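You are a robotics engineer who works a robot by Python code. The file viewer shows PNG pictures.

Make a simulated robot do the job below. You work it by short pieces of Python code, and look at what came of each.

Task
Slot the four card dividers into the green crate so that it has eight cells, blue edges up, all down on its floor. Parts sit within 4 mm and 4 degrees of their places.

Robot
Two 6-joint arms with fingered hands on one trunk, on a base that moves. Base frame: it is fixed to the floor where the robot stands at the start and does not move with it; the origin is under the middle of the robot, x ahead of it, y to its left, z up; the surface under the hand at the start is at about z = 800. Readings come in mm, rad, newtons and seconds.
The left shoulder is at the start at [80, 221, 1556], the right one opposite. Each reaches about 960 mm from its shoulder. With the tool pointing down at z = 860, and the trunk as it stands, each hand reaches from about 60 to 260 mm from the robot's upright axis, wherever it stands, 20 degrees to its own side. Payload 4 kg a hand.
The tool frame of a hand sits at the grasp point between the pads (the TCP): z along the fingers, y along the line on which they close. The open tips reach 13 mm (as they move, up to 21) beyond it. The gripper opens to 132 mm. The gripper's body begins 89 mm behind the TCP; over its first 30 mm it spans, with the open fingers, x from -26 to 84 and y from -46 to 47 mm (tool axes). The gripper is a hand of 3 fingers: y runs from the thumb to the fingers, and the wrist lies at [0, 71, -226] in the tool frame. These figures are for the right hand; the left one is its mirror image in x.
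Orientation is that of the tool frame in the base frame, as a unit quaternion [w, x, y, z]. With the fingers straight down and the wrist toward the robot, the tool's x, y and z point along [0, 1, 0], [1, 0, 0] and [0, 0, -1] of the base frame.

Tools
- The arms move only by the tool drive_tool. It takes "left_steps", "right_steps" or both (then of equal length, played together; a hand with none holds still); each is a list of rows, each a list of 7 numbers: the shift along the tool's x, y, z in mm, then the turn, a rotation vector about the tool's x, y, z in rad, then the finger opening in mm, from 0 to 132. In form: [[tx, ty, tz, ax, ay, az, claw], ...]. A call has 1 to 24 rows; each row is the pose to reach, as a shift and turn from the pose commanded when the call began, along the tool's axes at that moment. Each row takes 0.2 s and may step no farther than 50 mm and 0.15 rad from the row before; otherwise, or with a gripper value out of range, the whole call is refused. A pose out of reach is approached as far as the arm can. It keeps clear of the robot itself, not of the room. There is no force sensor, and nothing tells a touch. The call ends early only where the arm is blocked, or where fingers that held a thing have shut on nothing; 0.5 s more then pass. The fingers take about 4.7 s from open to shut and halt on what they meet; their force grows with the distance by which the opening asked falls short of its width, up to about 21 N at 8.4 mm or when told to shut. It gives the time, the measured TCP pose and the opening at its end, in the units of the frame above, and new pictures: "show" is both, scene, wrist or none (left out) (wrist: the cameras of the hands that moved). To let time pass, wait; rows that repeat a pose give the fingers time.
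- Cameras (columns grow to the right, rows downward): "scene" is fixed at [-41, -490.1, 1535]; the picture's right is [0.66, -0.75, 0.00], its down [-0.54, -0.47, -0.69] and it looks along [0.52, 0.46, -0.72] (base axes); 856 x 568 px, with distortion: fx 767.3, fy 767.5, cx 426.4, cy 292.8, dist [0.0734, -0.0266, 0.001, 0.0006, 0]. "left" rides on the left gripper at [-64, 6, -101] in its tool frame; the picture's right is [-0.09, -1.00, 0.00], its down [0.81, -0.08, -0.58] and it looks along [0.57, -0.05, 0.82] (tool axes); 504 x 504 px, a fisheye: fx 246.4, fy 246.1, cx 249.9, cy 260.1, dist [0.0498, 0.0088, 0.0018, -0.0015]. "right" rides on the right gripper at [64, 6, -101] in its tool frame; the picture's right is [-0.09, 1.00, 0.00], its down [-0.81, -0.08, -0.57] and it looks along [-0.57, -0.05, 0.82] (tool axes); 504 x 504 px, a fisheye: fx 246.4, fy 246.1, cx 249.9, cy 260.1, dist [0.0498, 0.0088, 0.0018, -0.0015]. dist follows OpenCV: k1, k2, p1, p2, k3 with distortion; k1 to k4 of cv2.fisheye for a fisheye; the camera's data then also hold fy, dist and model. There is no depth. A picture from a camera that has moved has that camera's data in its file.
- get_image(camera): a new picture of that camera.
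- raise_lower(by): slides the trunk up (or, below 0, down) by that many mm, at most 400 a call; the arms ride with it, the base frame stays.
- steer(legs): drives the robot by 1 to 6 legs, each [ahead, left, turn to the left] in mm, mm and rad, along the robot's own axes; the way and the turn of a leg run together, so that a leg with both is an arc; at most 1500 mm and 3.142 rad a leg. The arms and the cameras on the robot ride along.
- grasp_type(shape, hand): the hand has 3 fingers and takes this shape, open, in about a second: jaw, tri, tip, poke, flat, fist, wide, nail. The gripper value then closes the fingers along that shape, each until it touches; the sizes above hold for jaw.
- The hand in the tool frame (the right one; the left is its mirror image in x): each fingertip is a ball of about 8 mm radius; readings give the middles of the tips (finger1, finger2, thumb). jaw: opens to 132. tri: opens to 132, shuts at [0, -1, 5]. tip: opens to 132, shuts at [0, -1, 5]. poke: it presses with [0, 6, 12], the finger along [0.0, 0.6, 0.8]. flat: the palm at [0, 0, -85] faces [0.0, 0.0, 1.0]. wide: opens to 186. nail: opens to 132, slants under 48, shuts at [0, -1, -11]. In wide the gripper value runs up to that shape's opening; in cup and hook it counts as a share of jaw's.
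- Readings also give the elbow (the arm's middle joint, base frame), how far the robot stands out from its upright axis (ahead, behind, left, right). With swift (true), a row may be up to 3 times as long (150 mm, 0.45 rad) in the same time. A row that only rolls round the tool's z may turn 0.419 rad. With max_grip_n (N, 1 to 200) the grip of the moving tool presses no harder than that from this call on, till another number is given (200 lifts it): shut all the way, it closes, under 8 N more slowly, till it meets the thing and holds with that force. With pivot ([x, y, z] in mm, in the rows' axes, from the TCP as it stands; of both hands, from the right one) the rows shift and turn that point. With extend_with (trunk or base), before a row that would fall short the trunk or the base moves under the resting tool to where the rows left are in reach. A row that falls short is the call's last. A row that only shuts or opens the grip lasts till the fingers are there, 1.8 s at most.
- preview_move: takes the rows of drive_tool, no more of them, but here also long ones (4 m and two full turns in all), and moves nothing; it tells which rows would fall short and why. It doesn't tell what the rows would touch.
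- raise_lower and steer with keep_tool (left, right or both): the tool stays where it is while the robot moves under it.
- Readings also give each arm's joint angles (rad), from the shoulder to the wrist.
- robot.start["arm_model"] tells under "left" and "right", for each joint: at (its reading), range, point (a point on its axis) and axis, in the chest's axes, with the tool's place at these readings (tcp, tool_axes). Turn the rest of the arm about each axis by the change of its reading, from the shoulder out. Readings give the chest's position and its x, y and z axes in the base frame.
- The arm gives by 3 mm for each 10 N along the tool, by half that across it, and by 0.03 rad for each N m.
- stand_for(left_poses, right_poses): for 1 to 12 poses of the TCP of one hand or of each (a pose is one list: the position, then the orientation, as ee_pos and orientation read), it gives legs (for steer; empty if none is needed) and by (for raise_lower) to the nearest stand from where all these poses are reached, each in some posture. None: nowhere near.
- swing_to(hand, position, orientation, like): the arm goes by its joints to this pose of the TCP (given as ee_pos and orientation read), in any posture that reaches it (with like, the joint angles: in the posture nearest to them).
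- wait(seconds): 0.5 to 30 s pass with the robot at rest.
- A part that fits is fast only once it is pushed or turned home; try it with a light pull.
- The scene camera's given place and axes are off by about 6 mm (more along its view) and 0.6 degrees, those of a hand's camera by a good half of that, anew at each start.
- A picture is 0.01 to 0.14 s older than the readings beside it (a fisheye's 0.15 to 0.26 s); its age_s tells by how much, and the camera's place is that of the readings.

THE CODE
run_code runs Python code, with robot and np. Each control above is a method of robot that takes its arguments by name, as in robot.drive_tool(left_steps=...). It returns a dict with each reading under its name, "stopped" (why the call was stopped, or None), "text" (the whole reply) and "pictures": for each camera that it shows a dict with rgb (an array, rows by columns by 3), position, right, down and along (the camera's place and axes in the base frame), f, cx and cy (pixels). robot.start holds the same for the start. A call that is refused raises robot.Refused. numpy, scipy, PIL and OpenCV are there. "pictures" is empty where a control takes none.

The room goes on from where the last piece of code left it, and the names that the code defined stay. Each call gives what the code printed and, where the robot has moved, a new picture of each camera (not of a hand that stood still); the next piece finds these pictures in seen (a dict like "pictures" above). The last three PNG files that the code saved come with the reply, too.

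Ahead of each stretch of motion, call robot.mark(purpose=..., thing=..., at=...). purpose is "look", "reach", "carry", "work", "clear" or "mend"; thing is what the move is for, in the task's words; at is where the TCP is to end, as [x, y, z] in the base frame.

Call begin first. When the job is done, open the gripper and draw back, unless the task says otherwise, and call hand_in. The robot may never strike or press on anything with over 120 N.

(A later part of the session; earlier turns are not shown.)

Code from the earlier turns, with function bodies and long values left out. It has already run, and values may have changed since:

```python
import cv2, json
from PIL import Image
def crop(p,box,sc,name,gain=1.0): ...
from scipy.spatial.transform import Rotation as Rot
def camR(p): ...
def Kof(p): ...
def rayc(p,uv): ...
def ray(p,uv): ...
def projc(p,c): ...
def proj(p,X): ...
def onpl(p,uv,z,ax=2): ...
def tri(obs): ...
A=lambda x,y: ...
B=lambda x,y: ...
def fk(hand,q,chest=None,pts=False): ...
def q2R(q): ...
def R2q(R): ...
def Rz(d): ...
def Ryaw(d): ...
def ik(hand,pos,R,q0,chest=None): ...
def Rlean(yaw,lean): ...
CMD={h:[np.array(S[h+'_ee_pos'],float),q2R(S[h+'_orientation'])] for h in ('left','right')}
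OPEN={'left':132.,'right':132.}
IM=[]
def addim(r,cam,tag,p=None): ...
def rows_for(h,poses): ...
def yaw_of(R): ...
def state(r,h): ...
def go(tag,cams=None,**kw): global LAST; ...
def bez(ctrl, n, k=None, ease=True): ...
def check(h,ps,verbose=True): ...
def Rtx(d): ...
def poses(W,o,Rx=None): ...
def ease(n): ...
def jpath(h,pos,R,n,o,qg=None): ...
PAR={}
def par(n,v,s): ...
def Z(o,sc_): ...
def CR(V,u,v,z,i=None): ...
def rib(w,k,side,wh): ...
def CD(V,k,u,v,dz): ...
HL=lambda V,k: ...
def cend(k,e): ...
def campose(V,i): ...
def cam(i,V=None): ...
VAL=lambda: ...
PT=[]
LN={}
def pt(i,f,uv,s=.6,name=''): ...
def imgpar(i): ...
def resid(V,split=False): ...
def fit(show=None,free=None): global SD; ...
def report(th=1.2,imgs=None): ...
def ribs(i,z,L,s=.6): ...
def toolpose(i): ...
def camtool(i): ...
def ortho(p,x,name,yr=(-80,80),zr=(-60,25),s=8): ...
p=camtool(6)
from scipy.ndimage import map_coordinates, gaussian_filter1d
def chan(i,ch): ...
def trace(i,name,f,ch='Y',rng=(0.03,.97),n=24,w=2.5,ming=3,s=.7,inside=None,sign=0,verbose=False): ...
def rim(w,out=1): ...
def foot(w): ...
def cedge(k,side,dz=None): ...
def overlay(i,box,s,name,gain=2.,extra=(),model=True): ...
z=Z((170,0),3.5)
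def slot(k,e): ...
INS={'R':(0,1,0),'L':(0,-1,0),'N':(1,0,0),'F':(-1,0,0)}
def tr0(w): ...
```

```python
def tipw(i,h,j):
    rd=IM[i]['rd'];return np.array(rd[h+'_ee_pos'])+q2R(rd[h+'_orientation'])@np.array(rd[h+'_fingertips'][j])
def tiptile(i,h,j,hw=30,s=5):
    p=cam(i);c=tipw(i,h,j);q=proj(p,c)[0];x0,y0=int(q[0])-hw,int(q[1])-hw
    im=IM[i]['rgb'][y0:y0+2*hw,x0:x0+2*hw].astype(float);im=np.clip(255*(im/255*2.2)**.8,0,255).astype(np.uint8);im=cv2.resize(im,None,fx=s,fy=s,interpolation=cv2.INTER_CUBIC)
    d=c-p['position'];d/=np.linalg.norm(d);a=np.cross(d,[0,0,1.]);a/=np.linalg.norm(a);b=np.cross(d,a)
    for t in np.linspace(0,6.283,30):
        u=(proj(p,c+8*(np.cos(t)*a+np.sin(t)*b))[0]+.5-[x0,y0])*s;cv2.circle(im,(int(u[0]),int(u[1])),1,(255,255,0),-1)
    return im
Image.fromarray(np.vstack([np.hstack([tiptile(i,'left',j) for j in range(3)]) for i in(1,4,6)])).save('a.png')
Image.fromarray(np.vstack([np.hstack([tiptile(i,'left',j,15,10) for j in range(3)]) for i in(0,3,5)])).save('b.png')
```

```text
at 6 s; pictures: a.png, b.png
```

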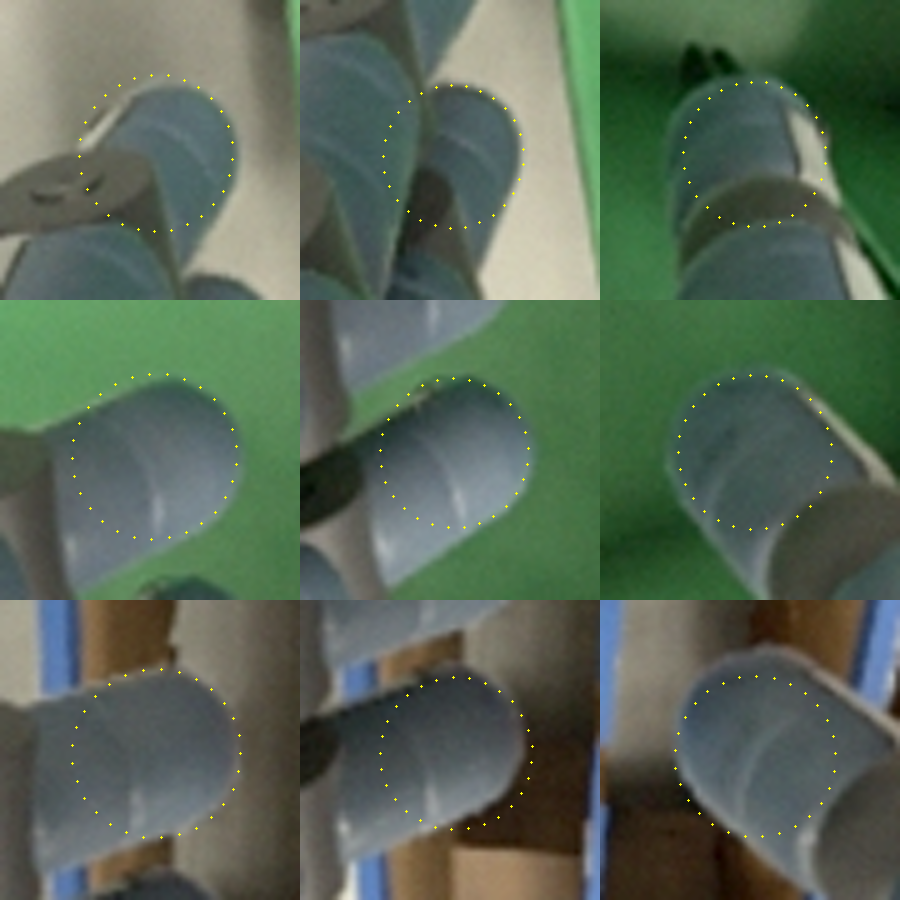

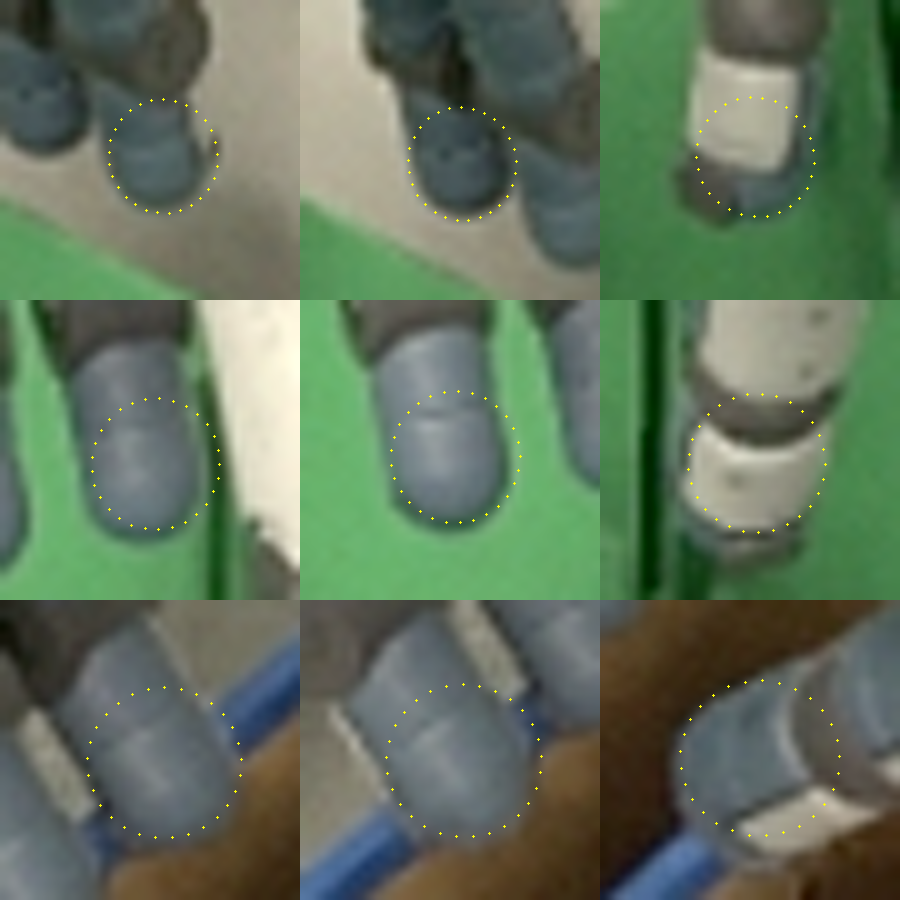

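```python
def tipobs(i,h,offs,s,sig):
    p=cam(i)
    for j,o in enumerate(offs):
        if o is None: continue
        c=tipw(i,h,j);pt(i,(lambda c:lambda V,i:c)(c),proj(p,c)[0]+np.array(o)/s,sig,f'tip{h}{j}')
tipobs(1,'left',[(4,8),(0,0),(-8,0)],5,1.3);tipobs(4,'left',[(3,5),(3,1),(-5,0)],5,1.3);tipobs(6,'left',[(0,0),(-6,-10),(6,-20)],5,1.3)
tipobs(0,'left',[(-10,3),(-3,-2),(-12,0)],10,.8);tipobs(3,'left',[(-15,15),(-10,12),(-8,15)],10,.8);tipobs(5,'left',[(-5,13),(-6,13),(-3,15)],10,.8)
trace(6,'rimN',rim('N'),'R',(.2,.5),inside=INS['N'],sign=-1)
fit()
V=VAL();o,R=toolpose(6)
for k in 'ABC': print(k,R.T@(CD(V,k,30,0,0)-o))
z=Z((370,300),4)
for k,xy in zip('ACD',[(106,775),(304,957),(412,1055)]):
    p=cam(0);d=ray(p,z(*xy))[0];n=Rz(V['ryaw'])[:,1];c=CD(V,k,0,-1.8,0);X=p['position']+d*((c-p['position'])@n/(d@n));print(k,Rz(V['ryaw']).T@(X-c))
z=Z((290,0),5)
for xy in [(476,40),(470,80),(612,885),(620,922),(636,920),(745,990)]:
    p=cam(4);d=ray(p,z(*xy))[0];n=Rz(V['ryaw'])[:,1];c=CD(V,'A',0,1.8,0);X=p['position']+d*((c-p['position'])@n/(d@n));print('A',Rz(V['ryaw']).T@(X-c))
```

```text
cost 136.7 n 623 it 2
scene_t0=-0.68(1.68)  scene_r0=0.37(0.09)  scene_t1=0.28(1.46)  scene_r1=-0.05(0.10)  scene_t2=-6.51(2.33)  scene_r2=0.64(0.08)  scene_f=-0.48(0.00)  left_t0=3.91(0.35)  left_r0=-0.40(0.08)  left_t1=-0.42(0.37)  left_r1=0.32(0.09)  left_t2=0.03(0.56)  left_r2=0.24(0.08)  left_f=-0.45(0.00)  right_t0=0.00(2.50)  right_r0=0.00(0.30)  right_t1=0.00(2.50)  right_r1=0.00(0.30)  right_t2=0.00(3.75)  right_r2=0.00(0.30)  right_f=0.00(0.00)  cx=514.39(0.28)  cy=76.11(0.32)  cyaw=-1.94(0.07)  a=142.06(0.32)  b=202.38(0.33)  t=2.77(0.23)  zt=802.94(1.17)  zf=804.73(0.76)  zr=924.62(0.48)  s=72.00(0.18)  d=8.28(0.20)  zc=919.45(0.41)  wt=4.96(0.10)  wb=3.68(0.31)  ryaw=-3.59(0.13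)  zk=920.16(0.47)  hl=201.31(0.62)  hs=140.69(0.40)  h=107.00(10.00)  th=3.61(0.19)  band=8.00(4.00)  sw=5.10(0.16)  Ax=441.35(0.66)  Ay=-205.52(0.33)  Aw=0.01(0.11)  Bx=438.36(0.40)  By=-241.24(0.32)  Bw=-0.02(0.11)  Cx=436.49(0.68)  Cy=-277.20(0.37)  Cw=-0.01(0.11)  Dx=434.15(0.70)  Dy=-313.12(0.41)  Dw=0.01(0.11)
A [-1.25 34.92 39.89]
B [-0.62 -0.94 39.74]
C [ -1.13 -36.94  39.59]
A [-198.52    0.   -106.18]
C [-198.89    0.   -105.41]
D [-198.74   -0.   -105.43]
A [ 201.23   -0.   -104.11]
A [ 194.36    0.   -110.88]
A [   5.46   -0.   -111.07]
A [  -3.76   -0.   -108.17]
A [  -0.36    0.   -100.46]
A [ -0.4   -0.   -55.54]
at 6 s; pictures: none, as the robot has not moved
```

```python
def line(h,pos,R,n,o=None,easing=True):
    p0,Ra=CMD[h];rv=Rot.from_matrix(R@Ra.T).as_rotvec();o=OPEN[h] if o is None else o;o=np.broadcast_to(o,(n,))
    return [(p0+(np.array(pos,float)-p0)*s,Rot.from_rotvec(rv*s).as_matrix()@Ra,float(oo)) for s,oo in zip(ease(n) if easing else np.linspace(0,1,n+1)[1:],o)]
g=CD(V,'B',30,-1.5,4.7);print(g)
robot.mark(purpose='reach',thing='short card divider',at=g.tolist())
r=go('atB',left=line('left',g,Ryaw(86.5),6,13))
crop(IM[-1],(130,120,380,370),4,'a.png',2)
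```

```text
[ 468.21 -244.62  915.46]
left t 8.1 pos [467.1, -243.7, 915.8] yaw 86.68 z-axis [    4.1     3.9 -1000. ] open 12.1 tips [[-12.1, 14.2, 6.5], [12.1, 14.1, 5.7], [-0.4, -16.7, 4.0]] 
   q [-0.794, 0.539, 0.0, 0.817, 0.621, -0.944, 2.037] chest [3.5, -2.3, 1556.1] base [0.5, 1.9, 0.0] stopped None
   meas-cmd [-1.11  0.92  0.34] [ 0.22 -0.24  0.18]
img scene 7; img left 8;
at 8 s; pictures: scene, left, a.png
```

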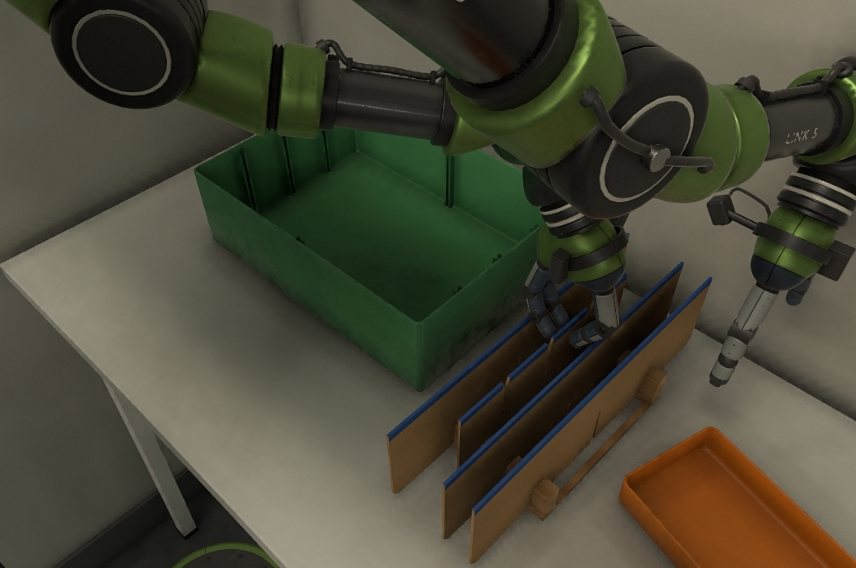

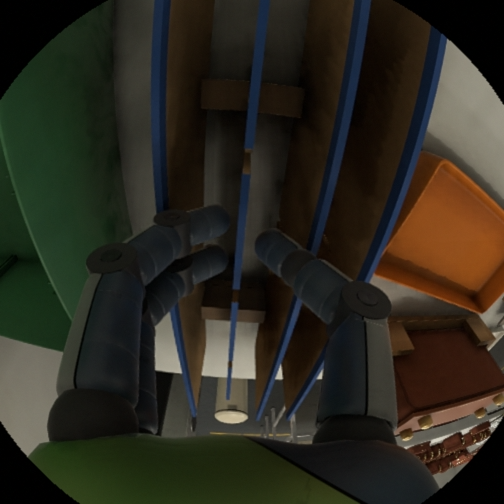

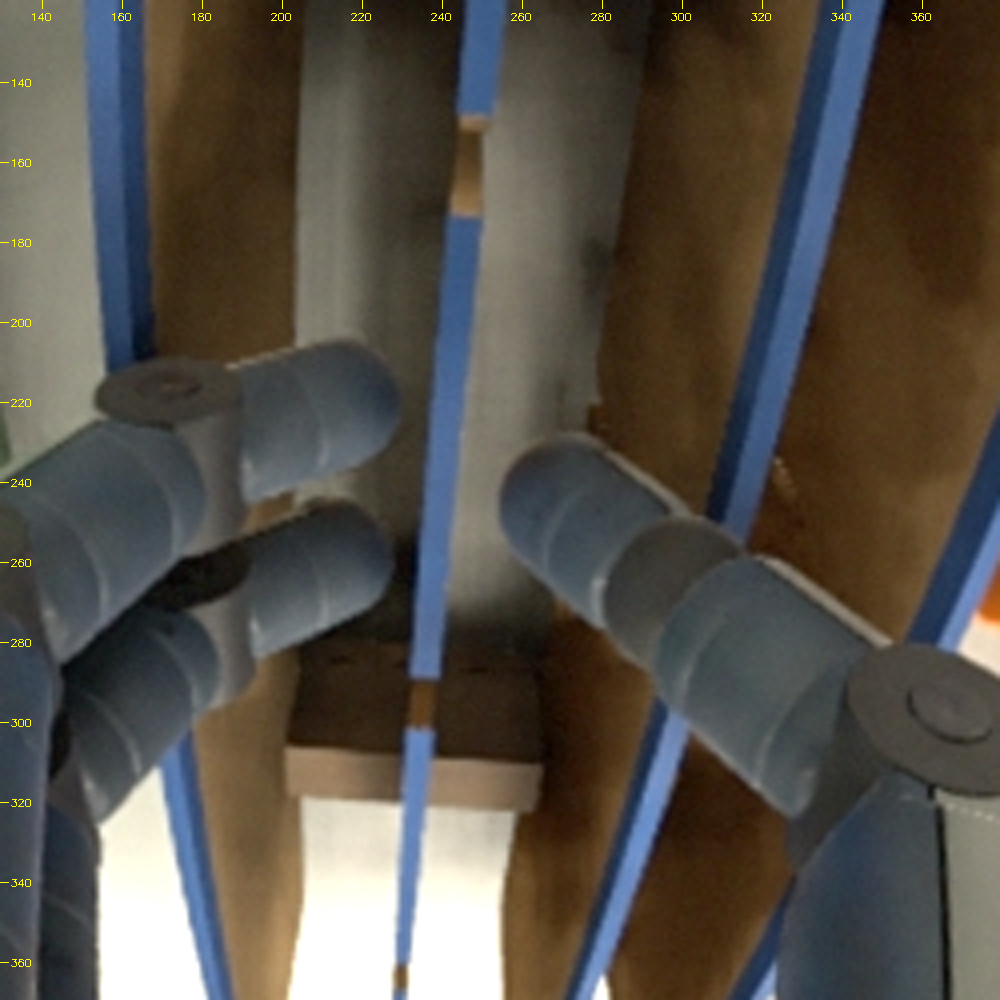

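```python
g=CD(V,'B',30,-0.6,5.7)
r=go('gripB',left=[(g,Ryaw(86.5),0)]*2)
crop(IM[-1],(130,120,380,370),4,'a.png',2)
```

```text
left t 9.1 pos [467.2, -243.5, 915.7] yaw 86.68 z-axis [    4.1     3.9 -1000. ] open 0.3 tips [[-11.3, 6.0, 5.6], [11.7, 6.8, 4.9], [-0.1, -7.6, 2.2]] 
   q [-0.792, 0.541, 0.0, 0.812, 0.623, -0.941, 2.033] chest [3.4, -2.2, 1556.1] base [0.5, 1.9, 0.0] stopped None
   meas-cmd [-1.07  0.22  1.24] [ 0.22 -0.24  0.18]
img scene 9; img left 10;
at 9 s; pictures: scene, left, a.png
```

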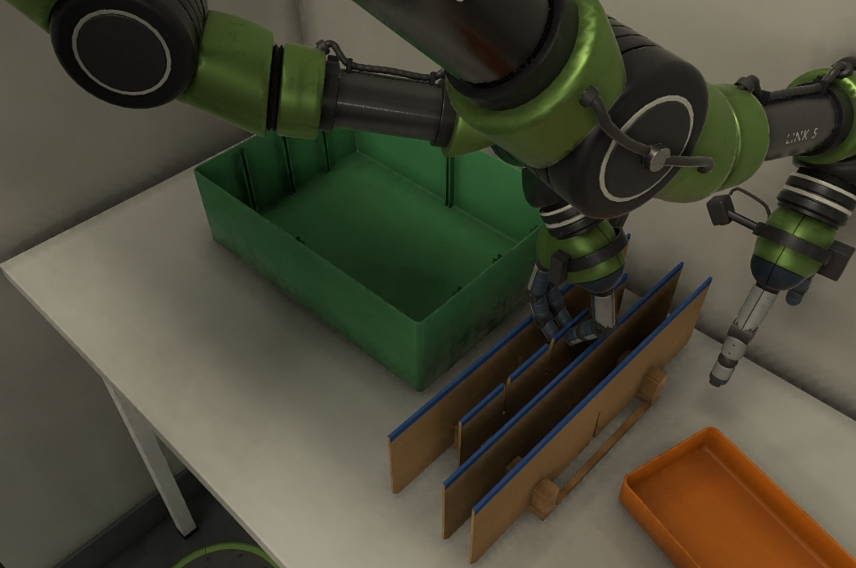

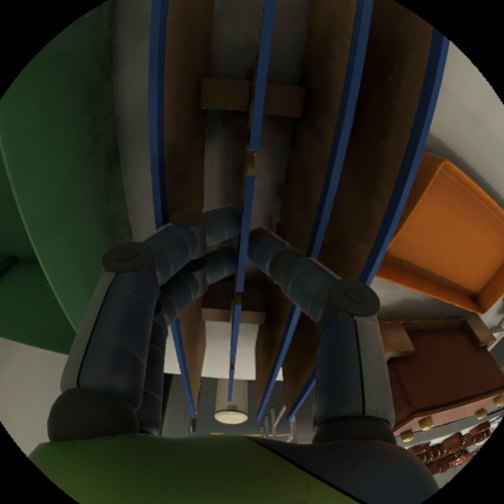

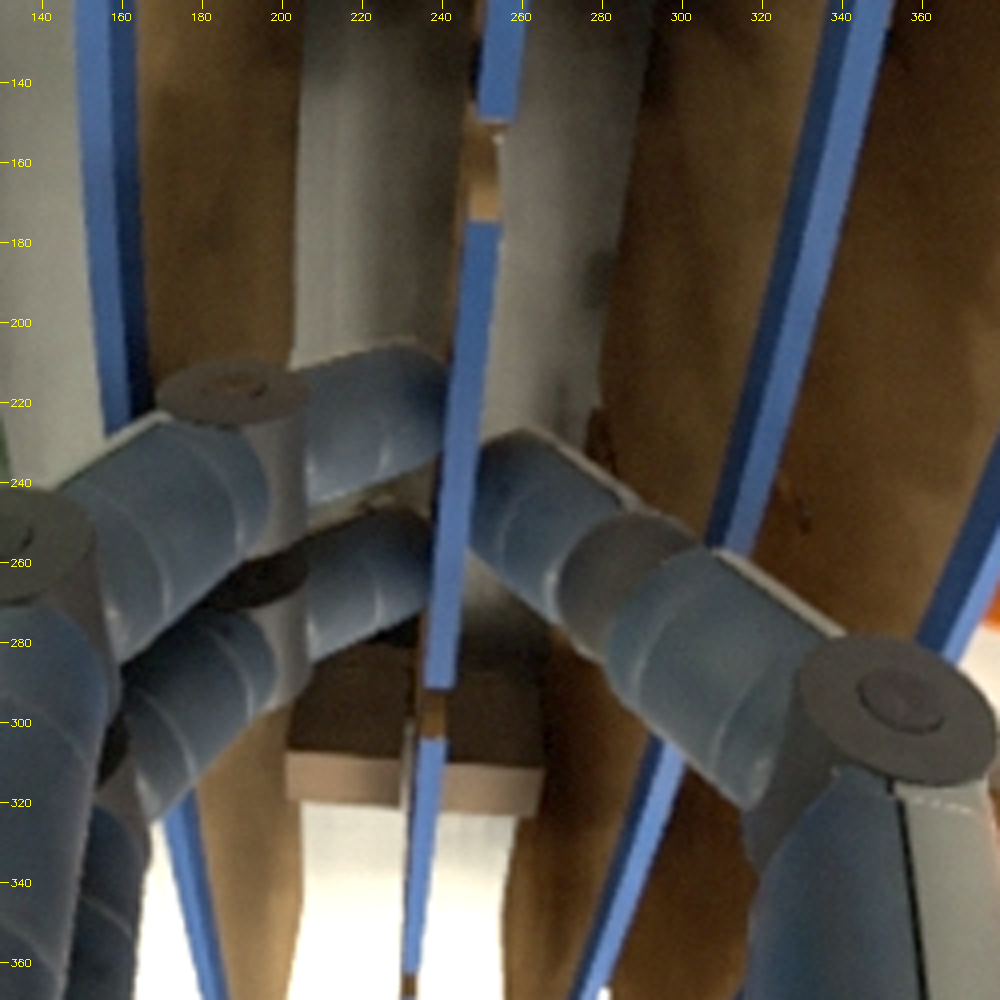

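```python
tgt=CR(V,29,0,911)
robot.mark(purpose='carry',thing='short card divider',at=tgt.tolist())
g=CMD['left'][0].copy();g[2]=1048
r=go('liftB',left=line('left',g,Ryaw(86.5),10,0))
crop(IM[-1],(150,0,350,400),3,'a.png',2);crop(IM[-2],(400,180,720,480),4,'b.png',1.6)
```

```text
left t 11.6 pos [466.0, -243.1, 1047.9] yaw 86.68 z-axis [    6.1     3.8 -1000. ] open 0.6 tips [[-11.3, 6.0, 5.6], [11.2, 6.2, 5.1], [-0.1, -7.6, 2.2]] 
   q [-0.794, 0.482, 0.0, 1.302, 0.51, -1.304, 2.288] chest [3.4, -2.2, 1556.1] base [0.5, 1.9, 0.0] stopped None
   meas-cmd [-2.27  0.62 -0.1 ] [ 0.22 -0.35  0.18]
img scene 11; img left 12;
at 12 s; pictures: scene, left, a.png, b.png
```

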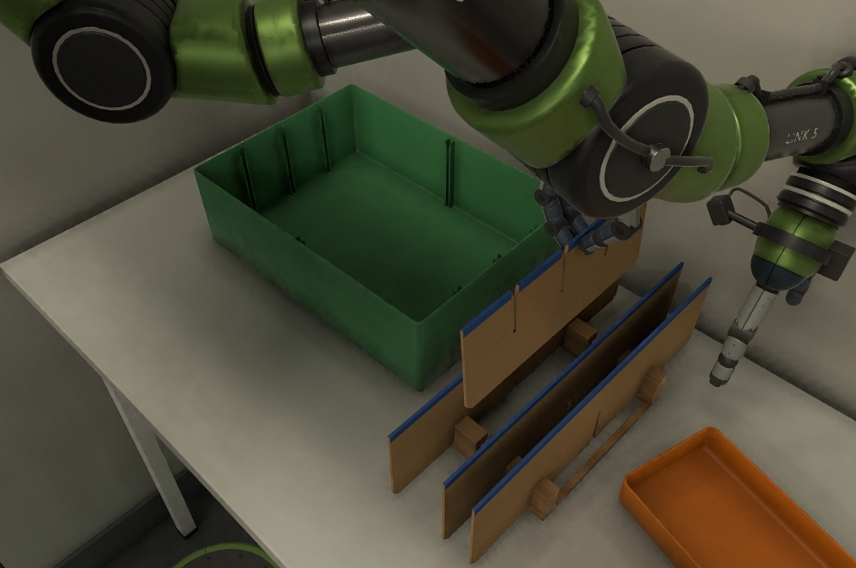

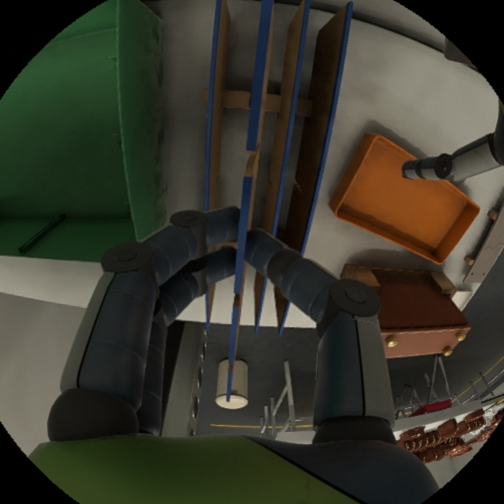

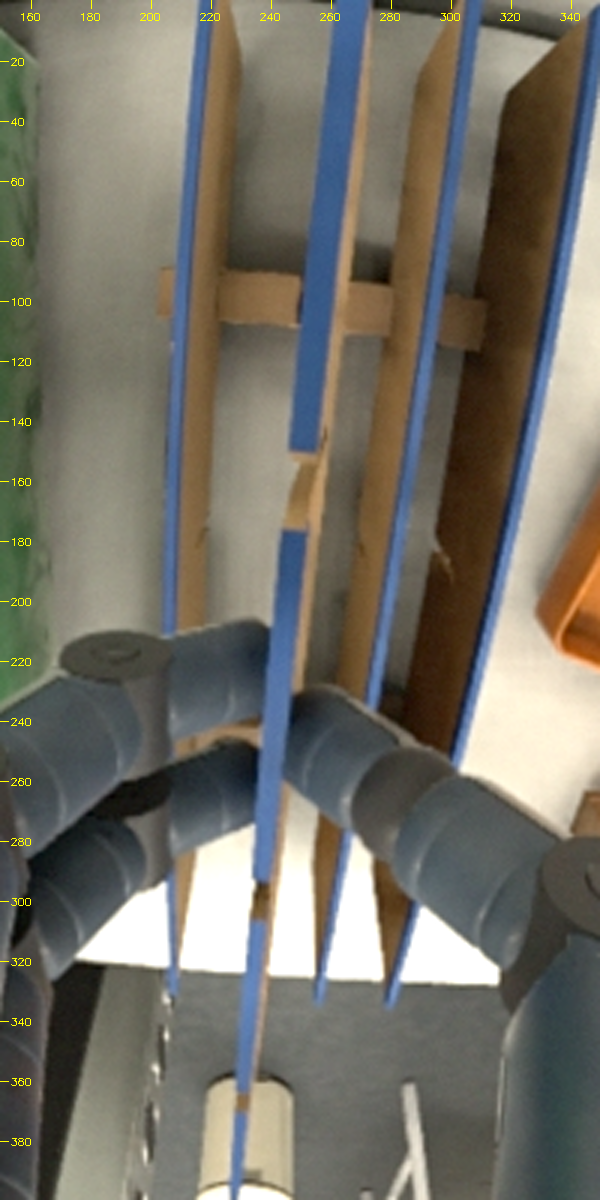

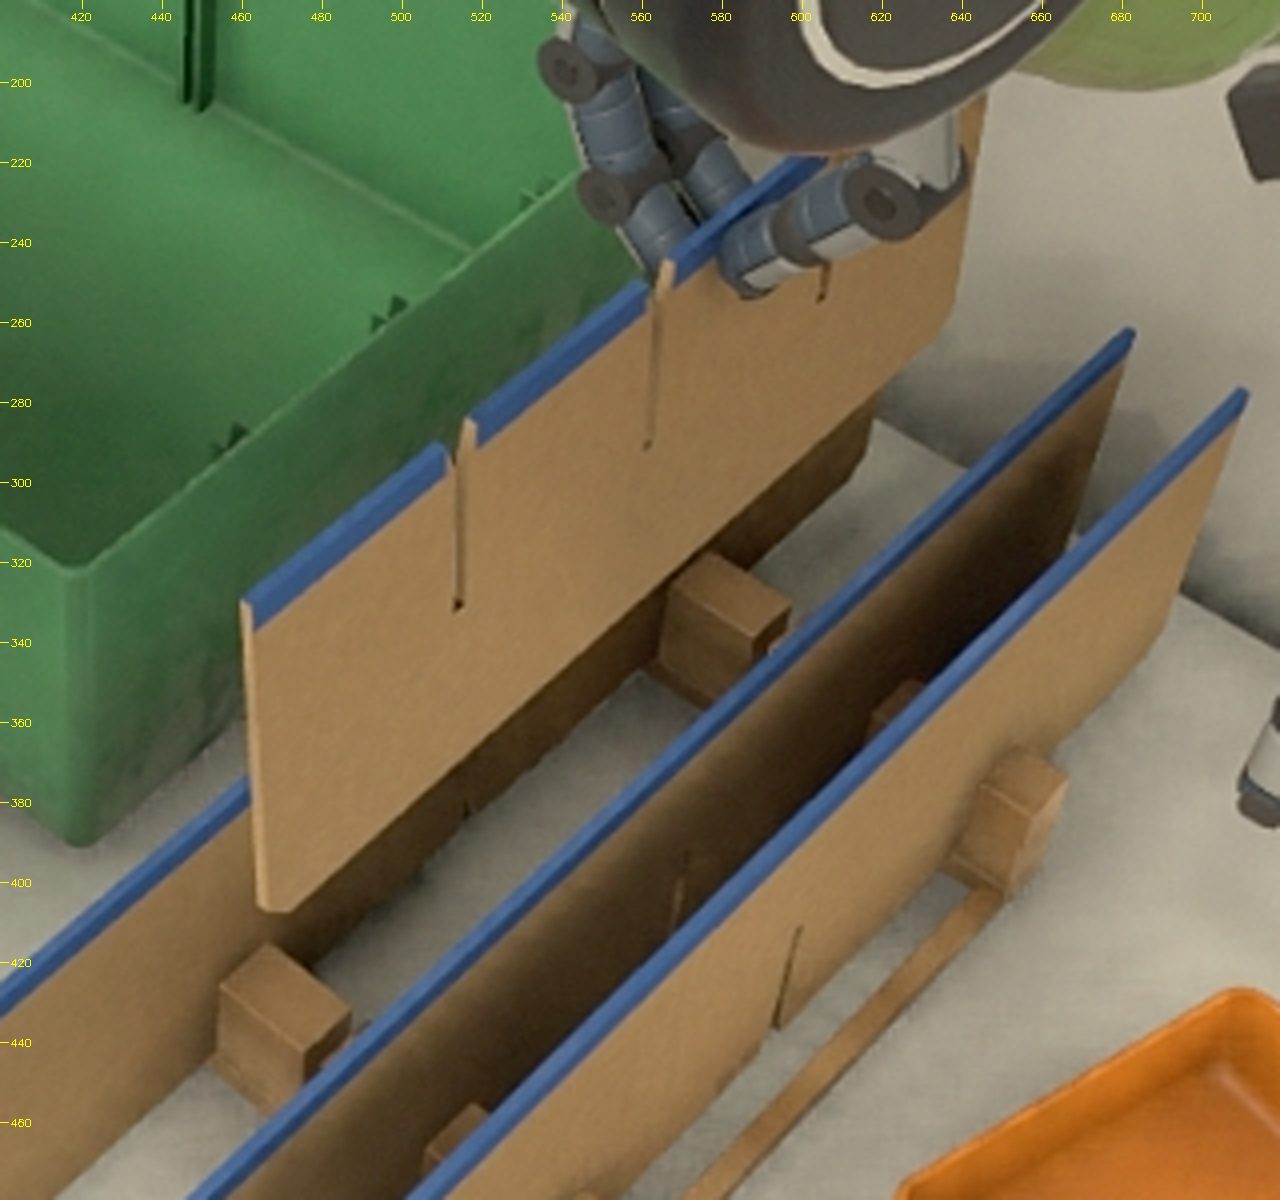

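```python
PAR['h']=[111.,111.,1.]; par('cham',6,1.5)
C2T=np.diag([-1.,1,-1])
def heldpar(key,init,sg=(5,5,5,5,3,3)):
    for j in range(6): par(f'H{key}_{j}',init[j],sg[j])
def inhand(V,key):
    x=np.array([V[f'H{key}_{j}'] for j in range(6)]);return x[:3],cv2.Rodrigues(np.radians(x[3:]))[0]@C2T
def tp(i,h):
    p=IM[i]
    if '_tp'+h not in p: p['_tp'+h]=(np.array(p['rd'][h+'_ee_pos']),q2R(p['rd'][h+'_orientation']))
    return p['_tp'+h]
def cardpose(V,key,i,h):
    o,R=tp(i,h);t,Rc=inhand(V,key);return o+R@t,R@Rc
def HP(key,h,fn):
    def f(V,i):
        o,R=cardpose(V,key,i,h);return o+R@np.array(fn(V))
    return f
def HLn(key,h,f0,f1):
    a,b=HP(key,h,f0),HP(key,h,f1);return lambda V,i:(a(V,i),b(V,i))
def hedge(key,h,L,kind,side,e=0):
    if kind=='top': return HLn(key,h,lambda V:(-V[L],side*V['th']/2,0),lambda V:(V[L],side*V['th']/2,0))
    if kind=='bot': return HLn(key,h,lambda V:(-V[L],side*V['th']/2,-V['h']),lambda V:(V[L],side*V['th']/2,-V['h']))
    if kind=='end': return HLn(key,h,lambda V:(e*V[L],side*V['th']/2,0),lambda V:(e*V[L],side*V['th']/2,-V['h']))
def houtline(key,h,L,i):
    V=VAL();return [hedge(key,h,L,k,s,e)(V,i) for s in(-1,1) for k,e in(('top',0),('bot',0),('end',1),('end',-1))]
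def tocrate(X,V=None,e=''):
    V=VAL() if V is None else V
    return Rz(V['cyaw'+e]).T@(np.array(X)-[V['cx'+e],V['cy'+e],0])
def hreport(key,h,L,i):
    V=VAL();o,R=cardpose(V,key,i,h)
    for nm,z in(('top',0),('bot',-V['h'])): print(nm,*[tocrate(o+R@[e*V[L],0,z],V,IM[i].get('ep','')) for e in(-1,0,1)])
heldpar('b1',[29,-1,-4.5,3,0,0])
z=Z((150,0),3)
for k,e,xy in [(1,1,(304,452)),(1,-1,(294,530)),(0,1,(262,880)),(0,-1,(258,920)),(-1,1,(243,1094)),(-1,-1,(241,1111))]: pt(12,HP('b1','left',(lambda k,e:lambda V:(k*V['s']+e*V['sw'],0,0))(k,e)),z(*xy),.6,f'hslot{k}{e}')
z=Z((400,180),4)
for k,e,xy in [(0,1,(668,260)),(0,-1,(641,283)),(-1,1,(470,420)),(-1,-1,(440,445))]: pt(11,HP('b1','left',(lambda k,e:lambda V:(k*V['s']+e*V['sw'],0,0))(k,e)),z(*xy),.7,f'hslot{k}{e}')
pt(11,HP('b1','left',lambda V:(-V['hs'],0,0)),z(247,601),.6,'h-');pt(11,HP('b1','left',lambda V:(-V['hs'],0,-V['h']+V['cham'])),z(264,906),.8,'hb-');pt(11,HP('b1','left',lambda V:(V['hs'],-1.8,-V['h']+V['cham'])),z(955,302),1,'hb+')
HB=lambda key:(lambda n:n.startswith('H'+key))
fit(HB('b1'),HB('b1'))
def trB(key,si,hi,w=2):
    trace(si,'htop',hedge(key,'left','hs','top',1),'blue',(.02,.45),w=w,inside=(0,-1,0),sign=1)
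    trace(si,'hbot',hedge(key,'left','hs','bot',-1),'R',(.06,.94),w=w,inside=(0,0,1))
    trace(si,'hend-',hedge(key,'left','hs','end',1,-1),'R',(.05,.9),w=w,inside=(1,-1,0))
    trace(si,'hend+',hedge(key,'left','hs','end',-1,1),'Y',(.1,.9),w=w,inside=(-1,0,0))
    trace(hi,'htop1',hedge(key,'left','hs','top',1),'blue',(.02,.95),w=w,inside=(0,-1,0),sign=1)
    trace(hi,'htop-1',hedge(key,'left','hs','top',-1),'blue',(.02,.95),w=w,inside=(0,1,0),sign=1)
    trace(hi,'hbot',hedge(key,'left','hs','bot',-1),'blue',(.65,.97),w=w,inside=(0,1,0),sign=-1)
trB('b1',11,12)
trace(12,'rimN',rim('N'),'R',(.1,.6),inside=INS['N'],sign=-1)
z=Z((150,0),3)
for k,xy in zip('CD',[(320,1003),(390,1008)]): pt(12,cend(k,-1),z(*xy),.7,k+'-')
for i in(8,12):
    for k in 'CD': trace(i,k+'-1',cedge(k,-1),'blue',w=3,inside=(0,1,0),sign=1)
fit(lambda n:not n.startswith(('i','right')));report(imgs=(8,11,12));hreport('b1','left','hs',11)
overlay(11,(400,180,720,480),4,'a.png',1.6,houtline('b1','left','hs',11))
```

```text
cost 130.6 n 649 it 4
Hb1_0=28.79(0.17)  Hb1_1=0.79(0.12)  Hb1_2=-7.17(0.27)  Hb1_3=4.16(0.42)  Hb1_4=-0.63(0.22)  Hb1_5=0.34(0.11)
cost 154.8 n 902 it 2
scene_t0=-1.32(1.39)  scene_r0=0.31(0.08)  scene_t1=-0.49(1.26)  scene_r1=-0.02(0.08)  scene_t2=-7.35(2.18)  scene_r2=0.66(0.08)  scene_f=-0.49(0.00)  left_t0=4.04(0.32)  left_r0=-0.36(0.08)  left_t1=-0.43(0.36)  left_r1=0.32(0.08)  left_t2=0.01(0.52)  left_r2=0.29(0.07)  left_f=-0.32(0.00)  cx=514.25(0.27)  cy=76.13(0.31)  cyaw=-1.96(0.07)  a=142.18(0.31)  b=202.46(0.33)  t=2.80(0.23)  zt=802.96(1.12)  zf=804.51(0.73)  zr=924.49(0.46)  s=72.07(0.17)  d=8.30(0.20)  zc=919.39(0.40)  wt=4.96(0.10)  wb=3.66(0.31)  ryaw=-3.64(0.13)  zk=920.11(0.45)  hl=201.45(0.56)  hs=140.76(0.33)  h=110.65(0.64)  th=3.60(0.12)  band=8.00(4.00)  sw=5.13(0.11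)  Ax=441.20(0.65)  Ay=-205.49(0.32)  Aw=0.02(0.11)  Bx=438.22(0.40)  By=-241.23(0.31)  Bw=-0.01(0.11)  Cx=436.36(0.66)  Cy=-277.24(0.34)  Cw=-0.02(0.11)  Dx=433.92(0.67)  Dy=-313.13(0.38)  Dw=0.02(0.11)  cham=7.35(0.89)  Hb1_0=28.49(0.40)  Hb1_1=0.74(0.33)  Hb1_2=-6.30(0.48)  Hb1_3=4.38(0.13)  Hb1_4=-0.42(0.19)  Hb1_5=0.46(0.10)
(11, 'htop') 22 mean -0.06 sd 0.06 | (11, 'hbot') 23 mean 0.03 sd 0.07 | (11, 'hend-') 24 mean 0.00 sd 0.12 | (11, 'hend+') 19 mean -0.01 sd 0.15 | (12, 'htop1') 22 mean 0.05 sd 0.22 | (12, 'htop-1') 23 mean -0.07 sd 0.17 | (12, 'hbot') 22 mean -0.01 sd 0.11 | (12, 'rimN') 22 mean 0.21 sd 0.13 | (8, 'C-1') 18 mean -0.01 sd 0.24 | (8, 'D-1') 14 mean -0.07 sd 0.23 | (12, 'C-1') 20 mean -0.04 sd 0.14 | (12, 'D-1') 20 mean -0.01 sd 0.15 | 
top [-206.46 -314.88 1052.13] [ -65.78 -319.31 1054.03] [  74.9  -323.74 1055.94]
bot [-205.21 -322.9   941.77] [ -64.54 -327.33  943.68] [  76.14 -331.75  945.59]
at 12 s; pictures: a.png
```

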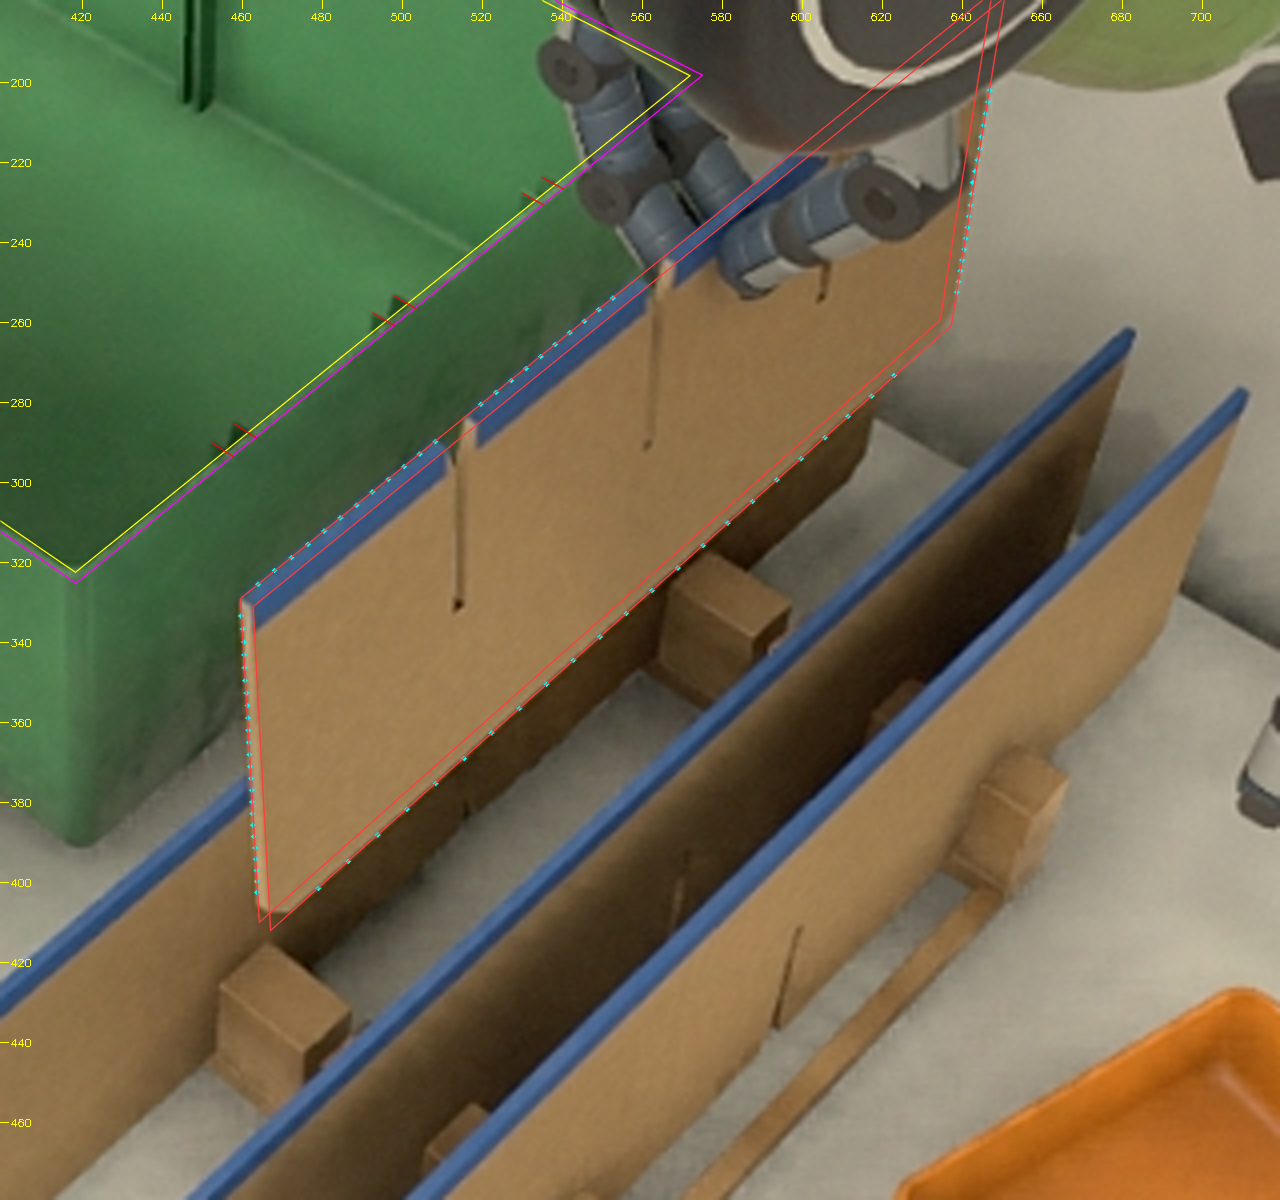

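```python
def toolfor(key,o,Rc):
    t,Rh=inhand(VAL(),key);R=Rc@Rh.T;return np.array(o)-R@t,R
V=VAL()
p,R=toolfor('b1',CR(V,0,0,931+V['h']),Rz(V['cyaw']));print(p,yaw_of(R),R[:,2])
ps=line('left',p,R,14,0)
ps=[(pp+[0,0,5*np.sin(np.pi*s)],RR,o) for (pp,RR,o),s in zip(ps,ease(14))]
t=robot.preview_move(left_steps=rows_for('left',ps))['text']; print(t)
if t.startswith('every'):
    r=go('overB',left=ps)
    hreport('b1','left','hs',13)
    overlay(13,(230,0,520,280),4,'a.png',1.8,houtline('b1','left','hs',13));overlay(14,(150,0,350,420),3,'b.png',2,houtline('b1','left','hs',14))
```

```text
[ 542.68   75.14 1035.12] 88.47912514846398 [-0.01  0.08 -1.  ]
every row is in reach
left fingertips at the last pose, as now bent (base frame): [[553.0, 82.0, 1031.0], [529.0, 82.0, 1032.0], [541.0, 68.0, 1032.0]]
left t 14.9 pos [541.9, 75.0, 1036.3] yaw 88.26 z-axis [  -4.9   76.  -997.1] open 1.1 tips [[-11.3, 6.0, 5.6], [11.2, 6.2, 5.1], [-0.1, -7.6, 2.2]] 
   q [-0.195, 0.255, 0.0, 1.616, 0.623, -1.723, 1.88] chest [4.9, -1.7, 1554.9] base [0.5, 1.9, 0.0] stopped None
   meas-cmd [-0.78 -0.14  1.18] [-0.03  0.   -0.21]
img scene 13; img left 14; 
top [-141.53    0.48 1042.84] [  -0.77   -0.05 1042.84] [ 139.99   -0.58 1042.83]
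bot [-141.54    0.42  932.19] [ -0.78  -0.1  932.19] [139.98  -0.63 932.18]
at 15 s; pictures: scene, left, a.png, b.png
```

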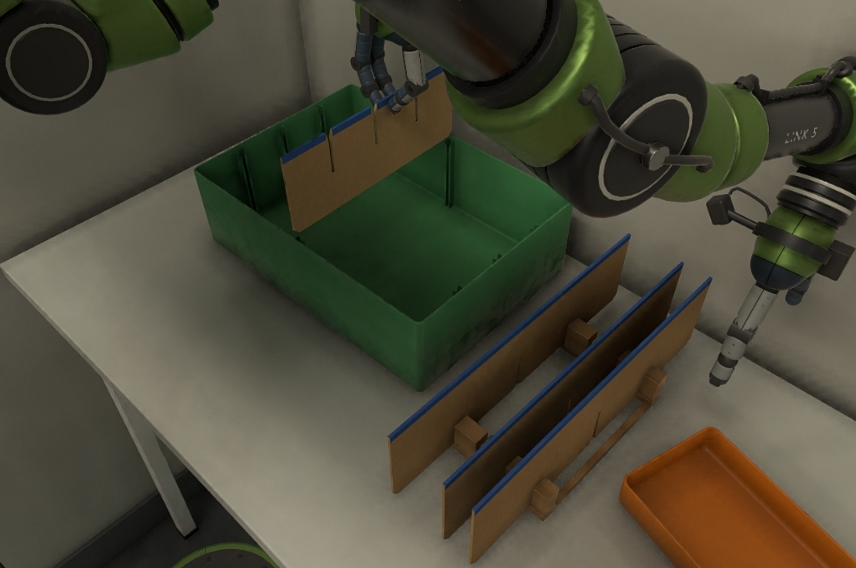

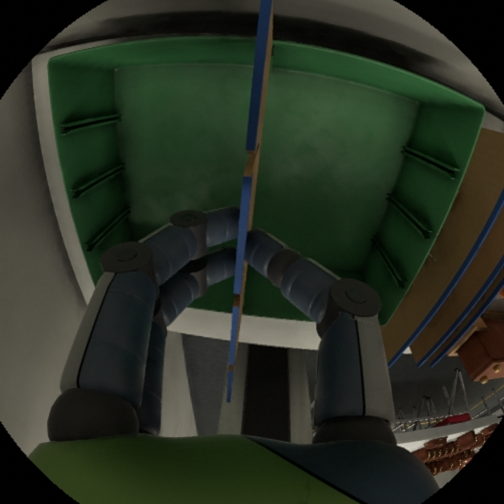

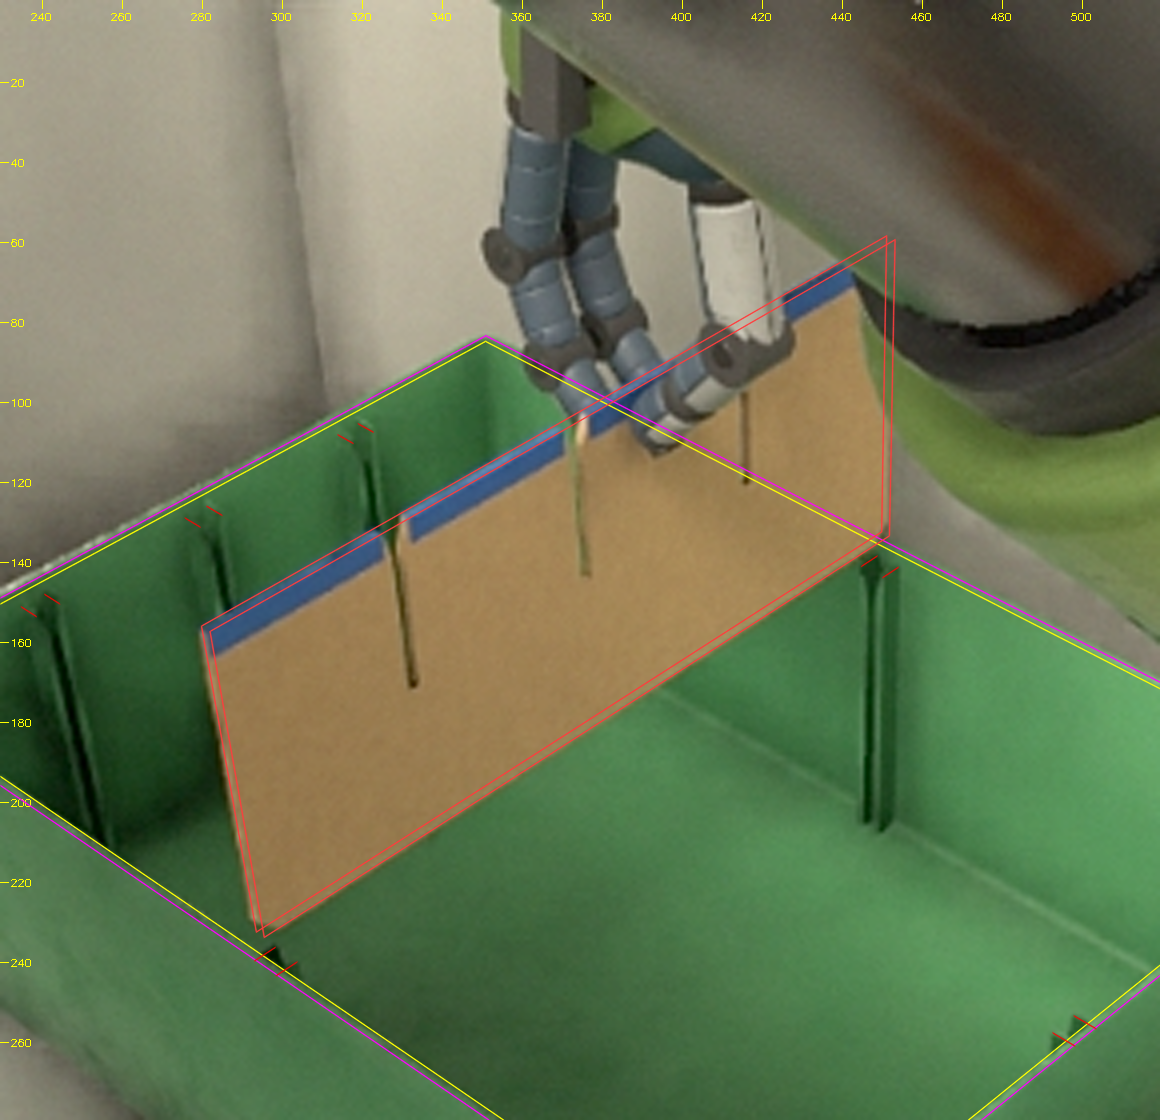

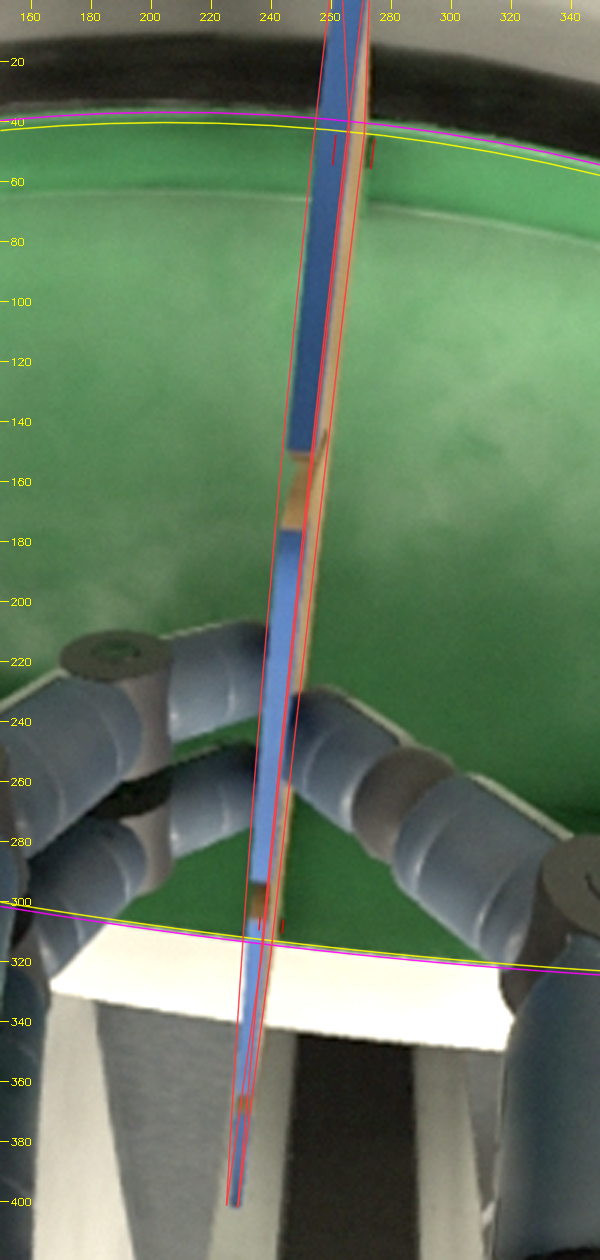

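```python
trB('b1',13,14); LN.pop((13,'hend+'),None)
trace(13,'hend+',hedge('b1','left','hs','end',-1,1),'blue',(.65,.88),w=2,inside=(-1,0,0))
trace(14,'rimN',rim('N'),'R',[(.2,.45),(.55,.75)],inside=INS['N'],sign=-1)
trace(14,'rimF',rim('F'),'G',[(.05,.45),(.55,.95)],w=4,inside=INS['F'],sign=1)
trace(14,'rimL',rim('L'),'R',(.2,.95),w=3,inside=INS['L'],sign=-1)
trace(14,'rimR',rim('R'),'green',(.05,.95),w=3,inside=INS['R'],sign=1)
pt(14,HP('b1','left',lambda V:(-V['hs'],0,0)),Z((150,0),3)(235,1207),.6,'h-')
fit(lambda n:not n.startswith(('i','right')) or n.startswith('i14'));report(imgs=(13,14));hreport('b1','left','hs',13)
overlay(14,(360,90,504,330),5,'a.png',2.5);overlay(14,(30,40,174,280),5,'b.png',2.5)
```

```text
cost 171.1 n 1146 it 2
scene_t0=-2.14(1.25)  scene_r0=0.34(0.07)  scene_t1=0.04(1.15)  scene_r1=0.01(0.07)  scene_t2=-7.83(1.85)  scene_r2=0.76(0.06)  scene_f=-0.37(0.00)  left_t0=3.93(0.30)  left_r0=-0.36(0.07)  left_t1=-0.22(0.34)  left_r1=0.27(0.07)  left_t2=0.24(0.52)  left_r2=0.37(0.06)  left_f=-0.20(0.00)  cx=514.36(0.26)  cy=76.48(0.28)  cyaw=-2.05(0.06)  a=142.29(0.28)  b=202.72(0.30)  t=2.83(0.22)  zt=802.92(1.08)  zf=804.27(0.72)  zr=924.29(0.45)  s=72.13(0.15)  d=8.32(0.20)  zc=919.20(0.39)  wt=4.97(0.10)  wb=3.67(0.31)  ryaw=-3.73(0.12)  zk=919.87(0.43)  hl=201.52(0.49)  hs=140.93(0.26)  h=110.50(0.48)  th=3.64(0.10)  band=8.00(4.00)  sw=5.13(0.11)  Ax=440.76(0.63)  Ay=-205.41(0.29)  Aw=0.01(0.11)  Bx=437.80(0.36)  By=-241.18(0.27)  Bw=-0.01(0.11)  Cx=435.75(0.63)  Cy=-277.22(0.28)  Cw=-0.02(0.11)  Dx=433.24(0.63)  Dy=-313.16(0.30)  Dw=0.02(0.11)  cham=7.61(0.86)  Hb1_0=29.10(0.35)  Hb1_1=0.69(0.28)  Hb1_2=-6.05(0.44)  Hb1_3=4.49(0.10)  Hb1_4=-0.29(0.15)  Hb1_5=0.48(0.08)  i14_t0=-0.38(0.24)  i14_r0=-0.01(0.06)  i14_t1=0.00(0.32)  i14_r1=-0.04(0.06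)  i14_t2=0.22(0.29)  i14_r2=0.04(0.06)
(13, 'htop') 22 mean -0.03 sd 0.18 | (13, 'hbot') 24 mean 0.15 sd 0.11 | (13, 'hend-') 24 mean 0.20 sd 0.11 | (14, 'htop1') 22 mean 0.00 sd 0.23 | (14, 'htop-1') 23 mean 0.06 sd 0.17 | (14, 'hbot') 24 mean 0.27 sd 0.12 | (13, 'hend+') 24 mean -0.20 sd 0.06 | (14, 'rimN') 16 mean -0.02 sd 0.13 | (14, 'rimF') 15 mean 0.04 sd 0.15 | (14, 'rimL') 24 mean 0.17 sd 0.14 | (14, 'rimR') 24 mean -0.07 sd 0.14 | 
top [-142.41   -0.09 1042.92] [  -1.48   -0.45 1042.59] [ 139.45   -0.81 1042.26]
bot [-142.67   -0.35  932.43] [ -1.74  -0.71 932.09] [139.19  -1.07 931.76]
at 15 s; pictures: a.png, b.png
```

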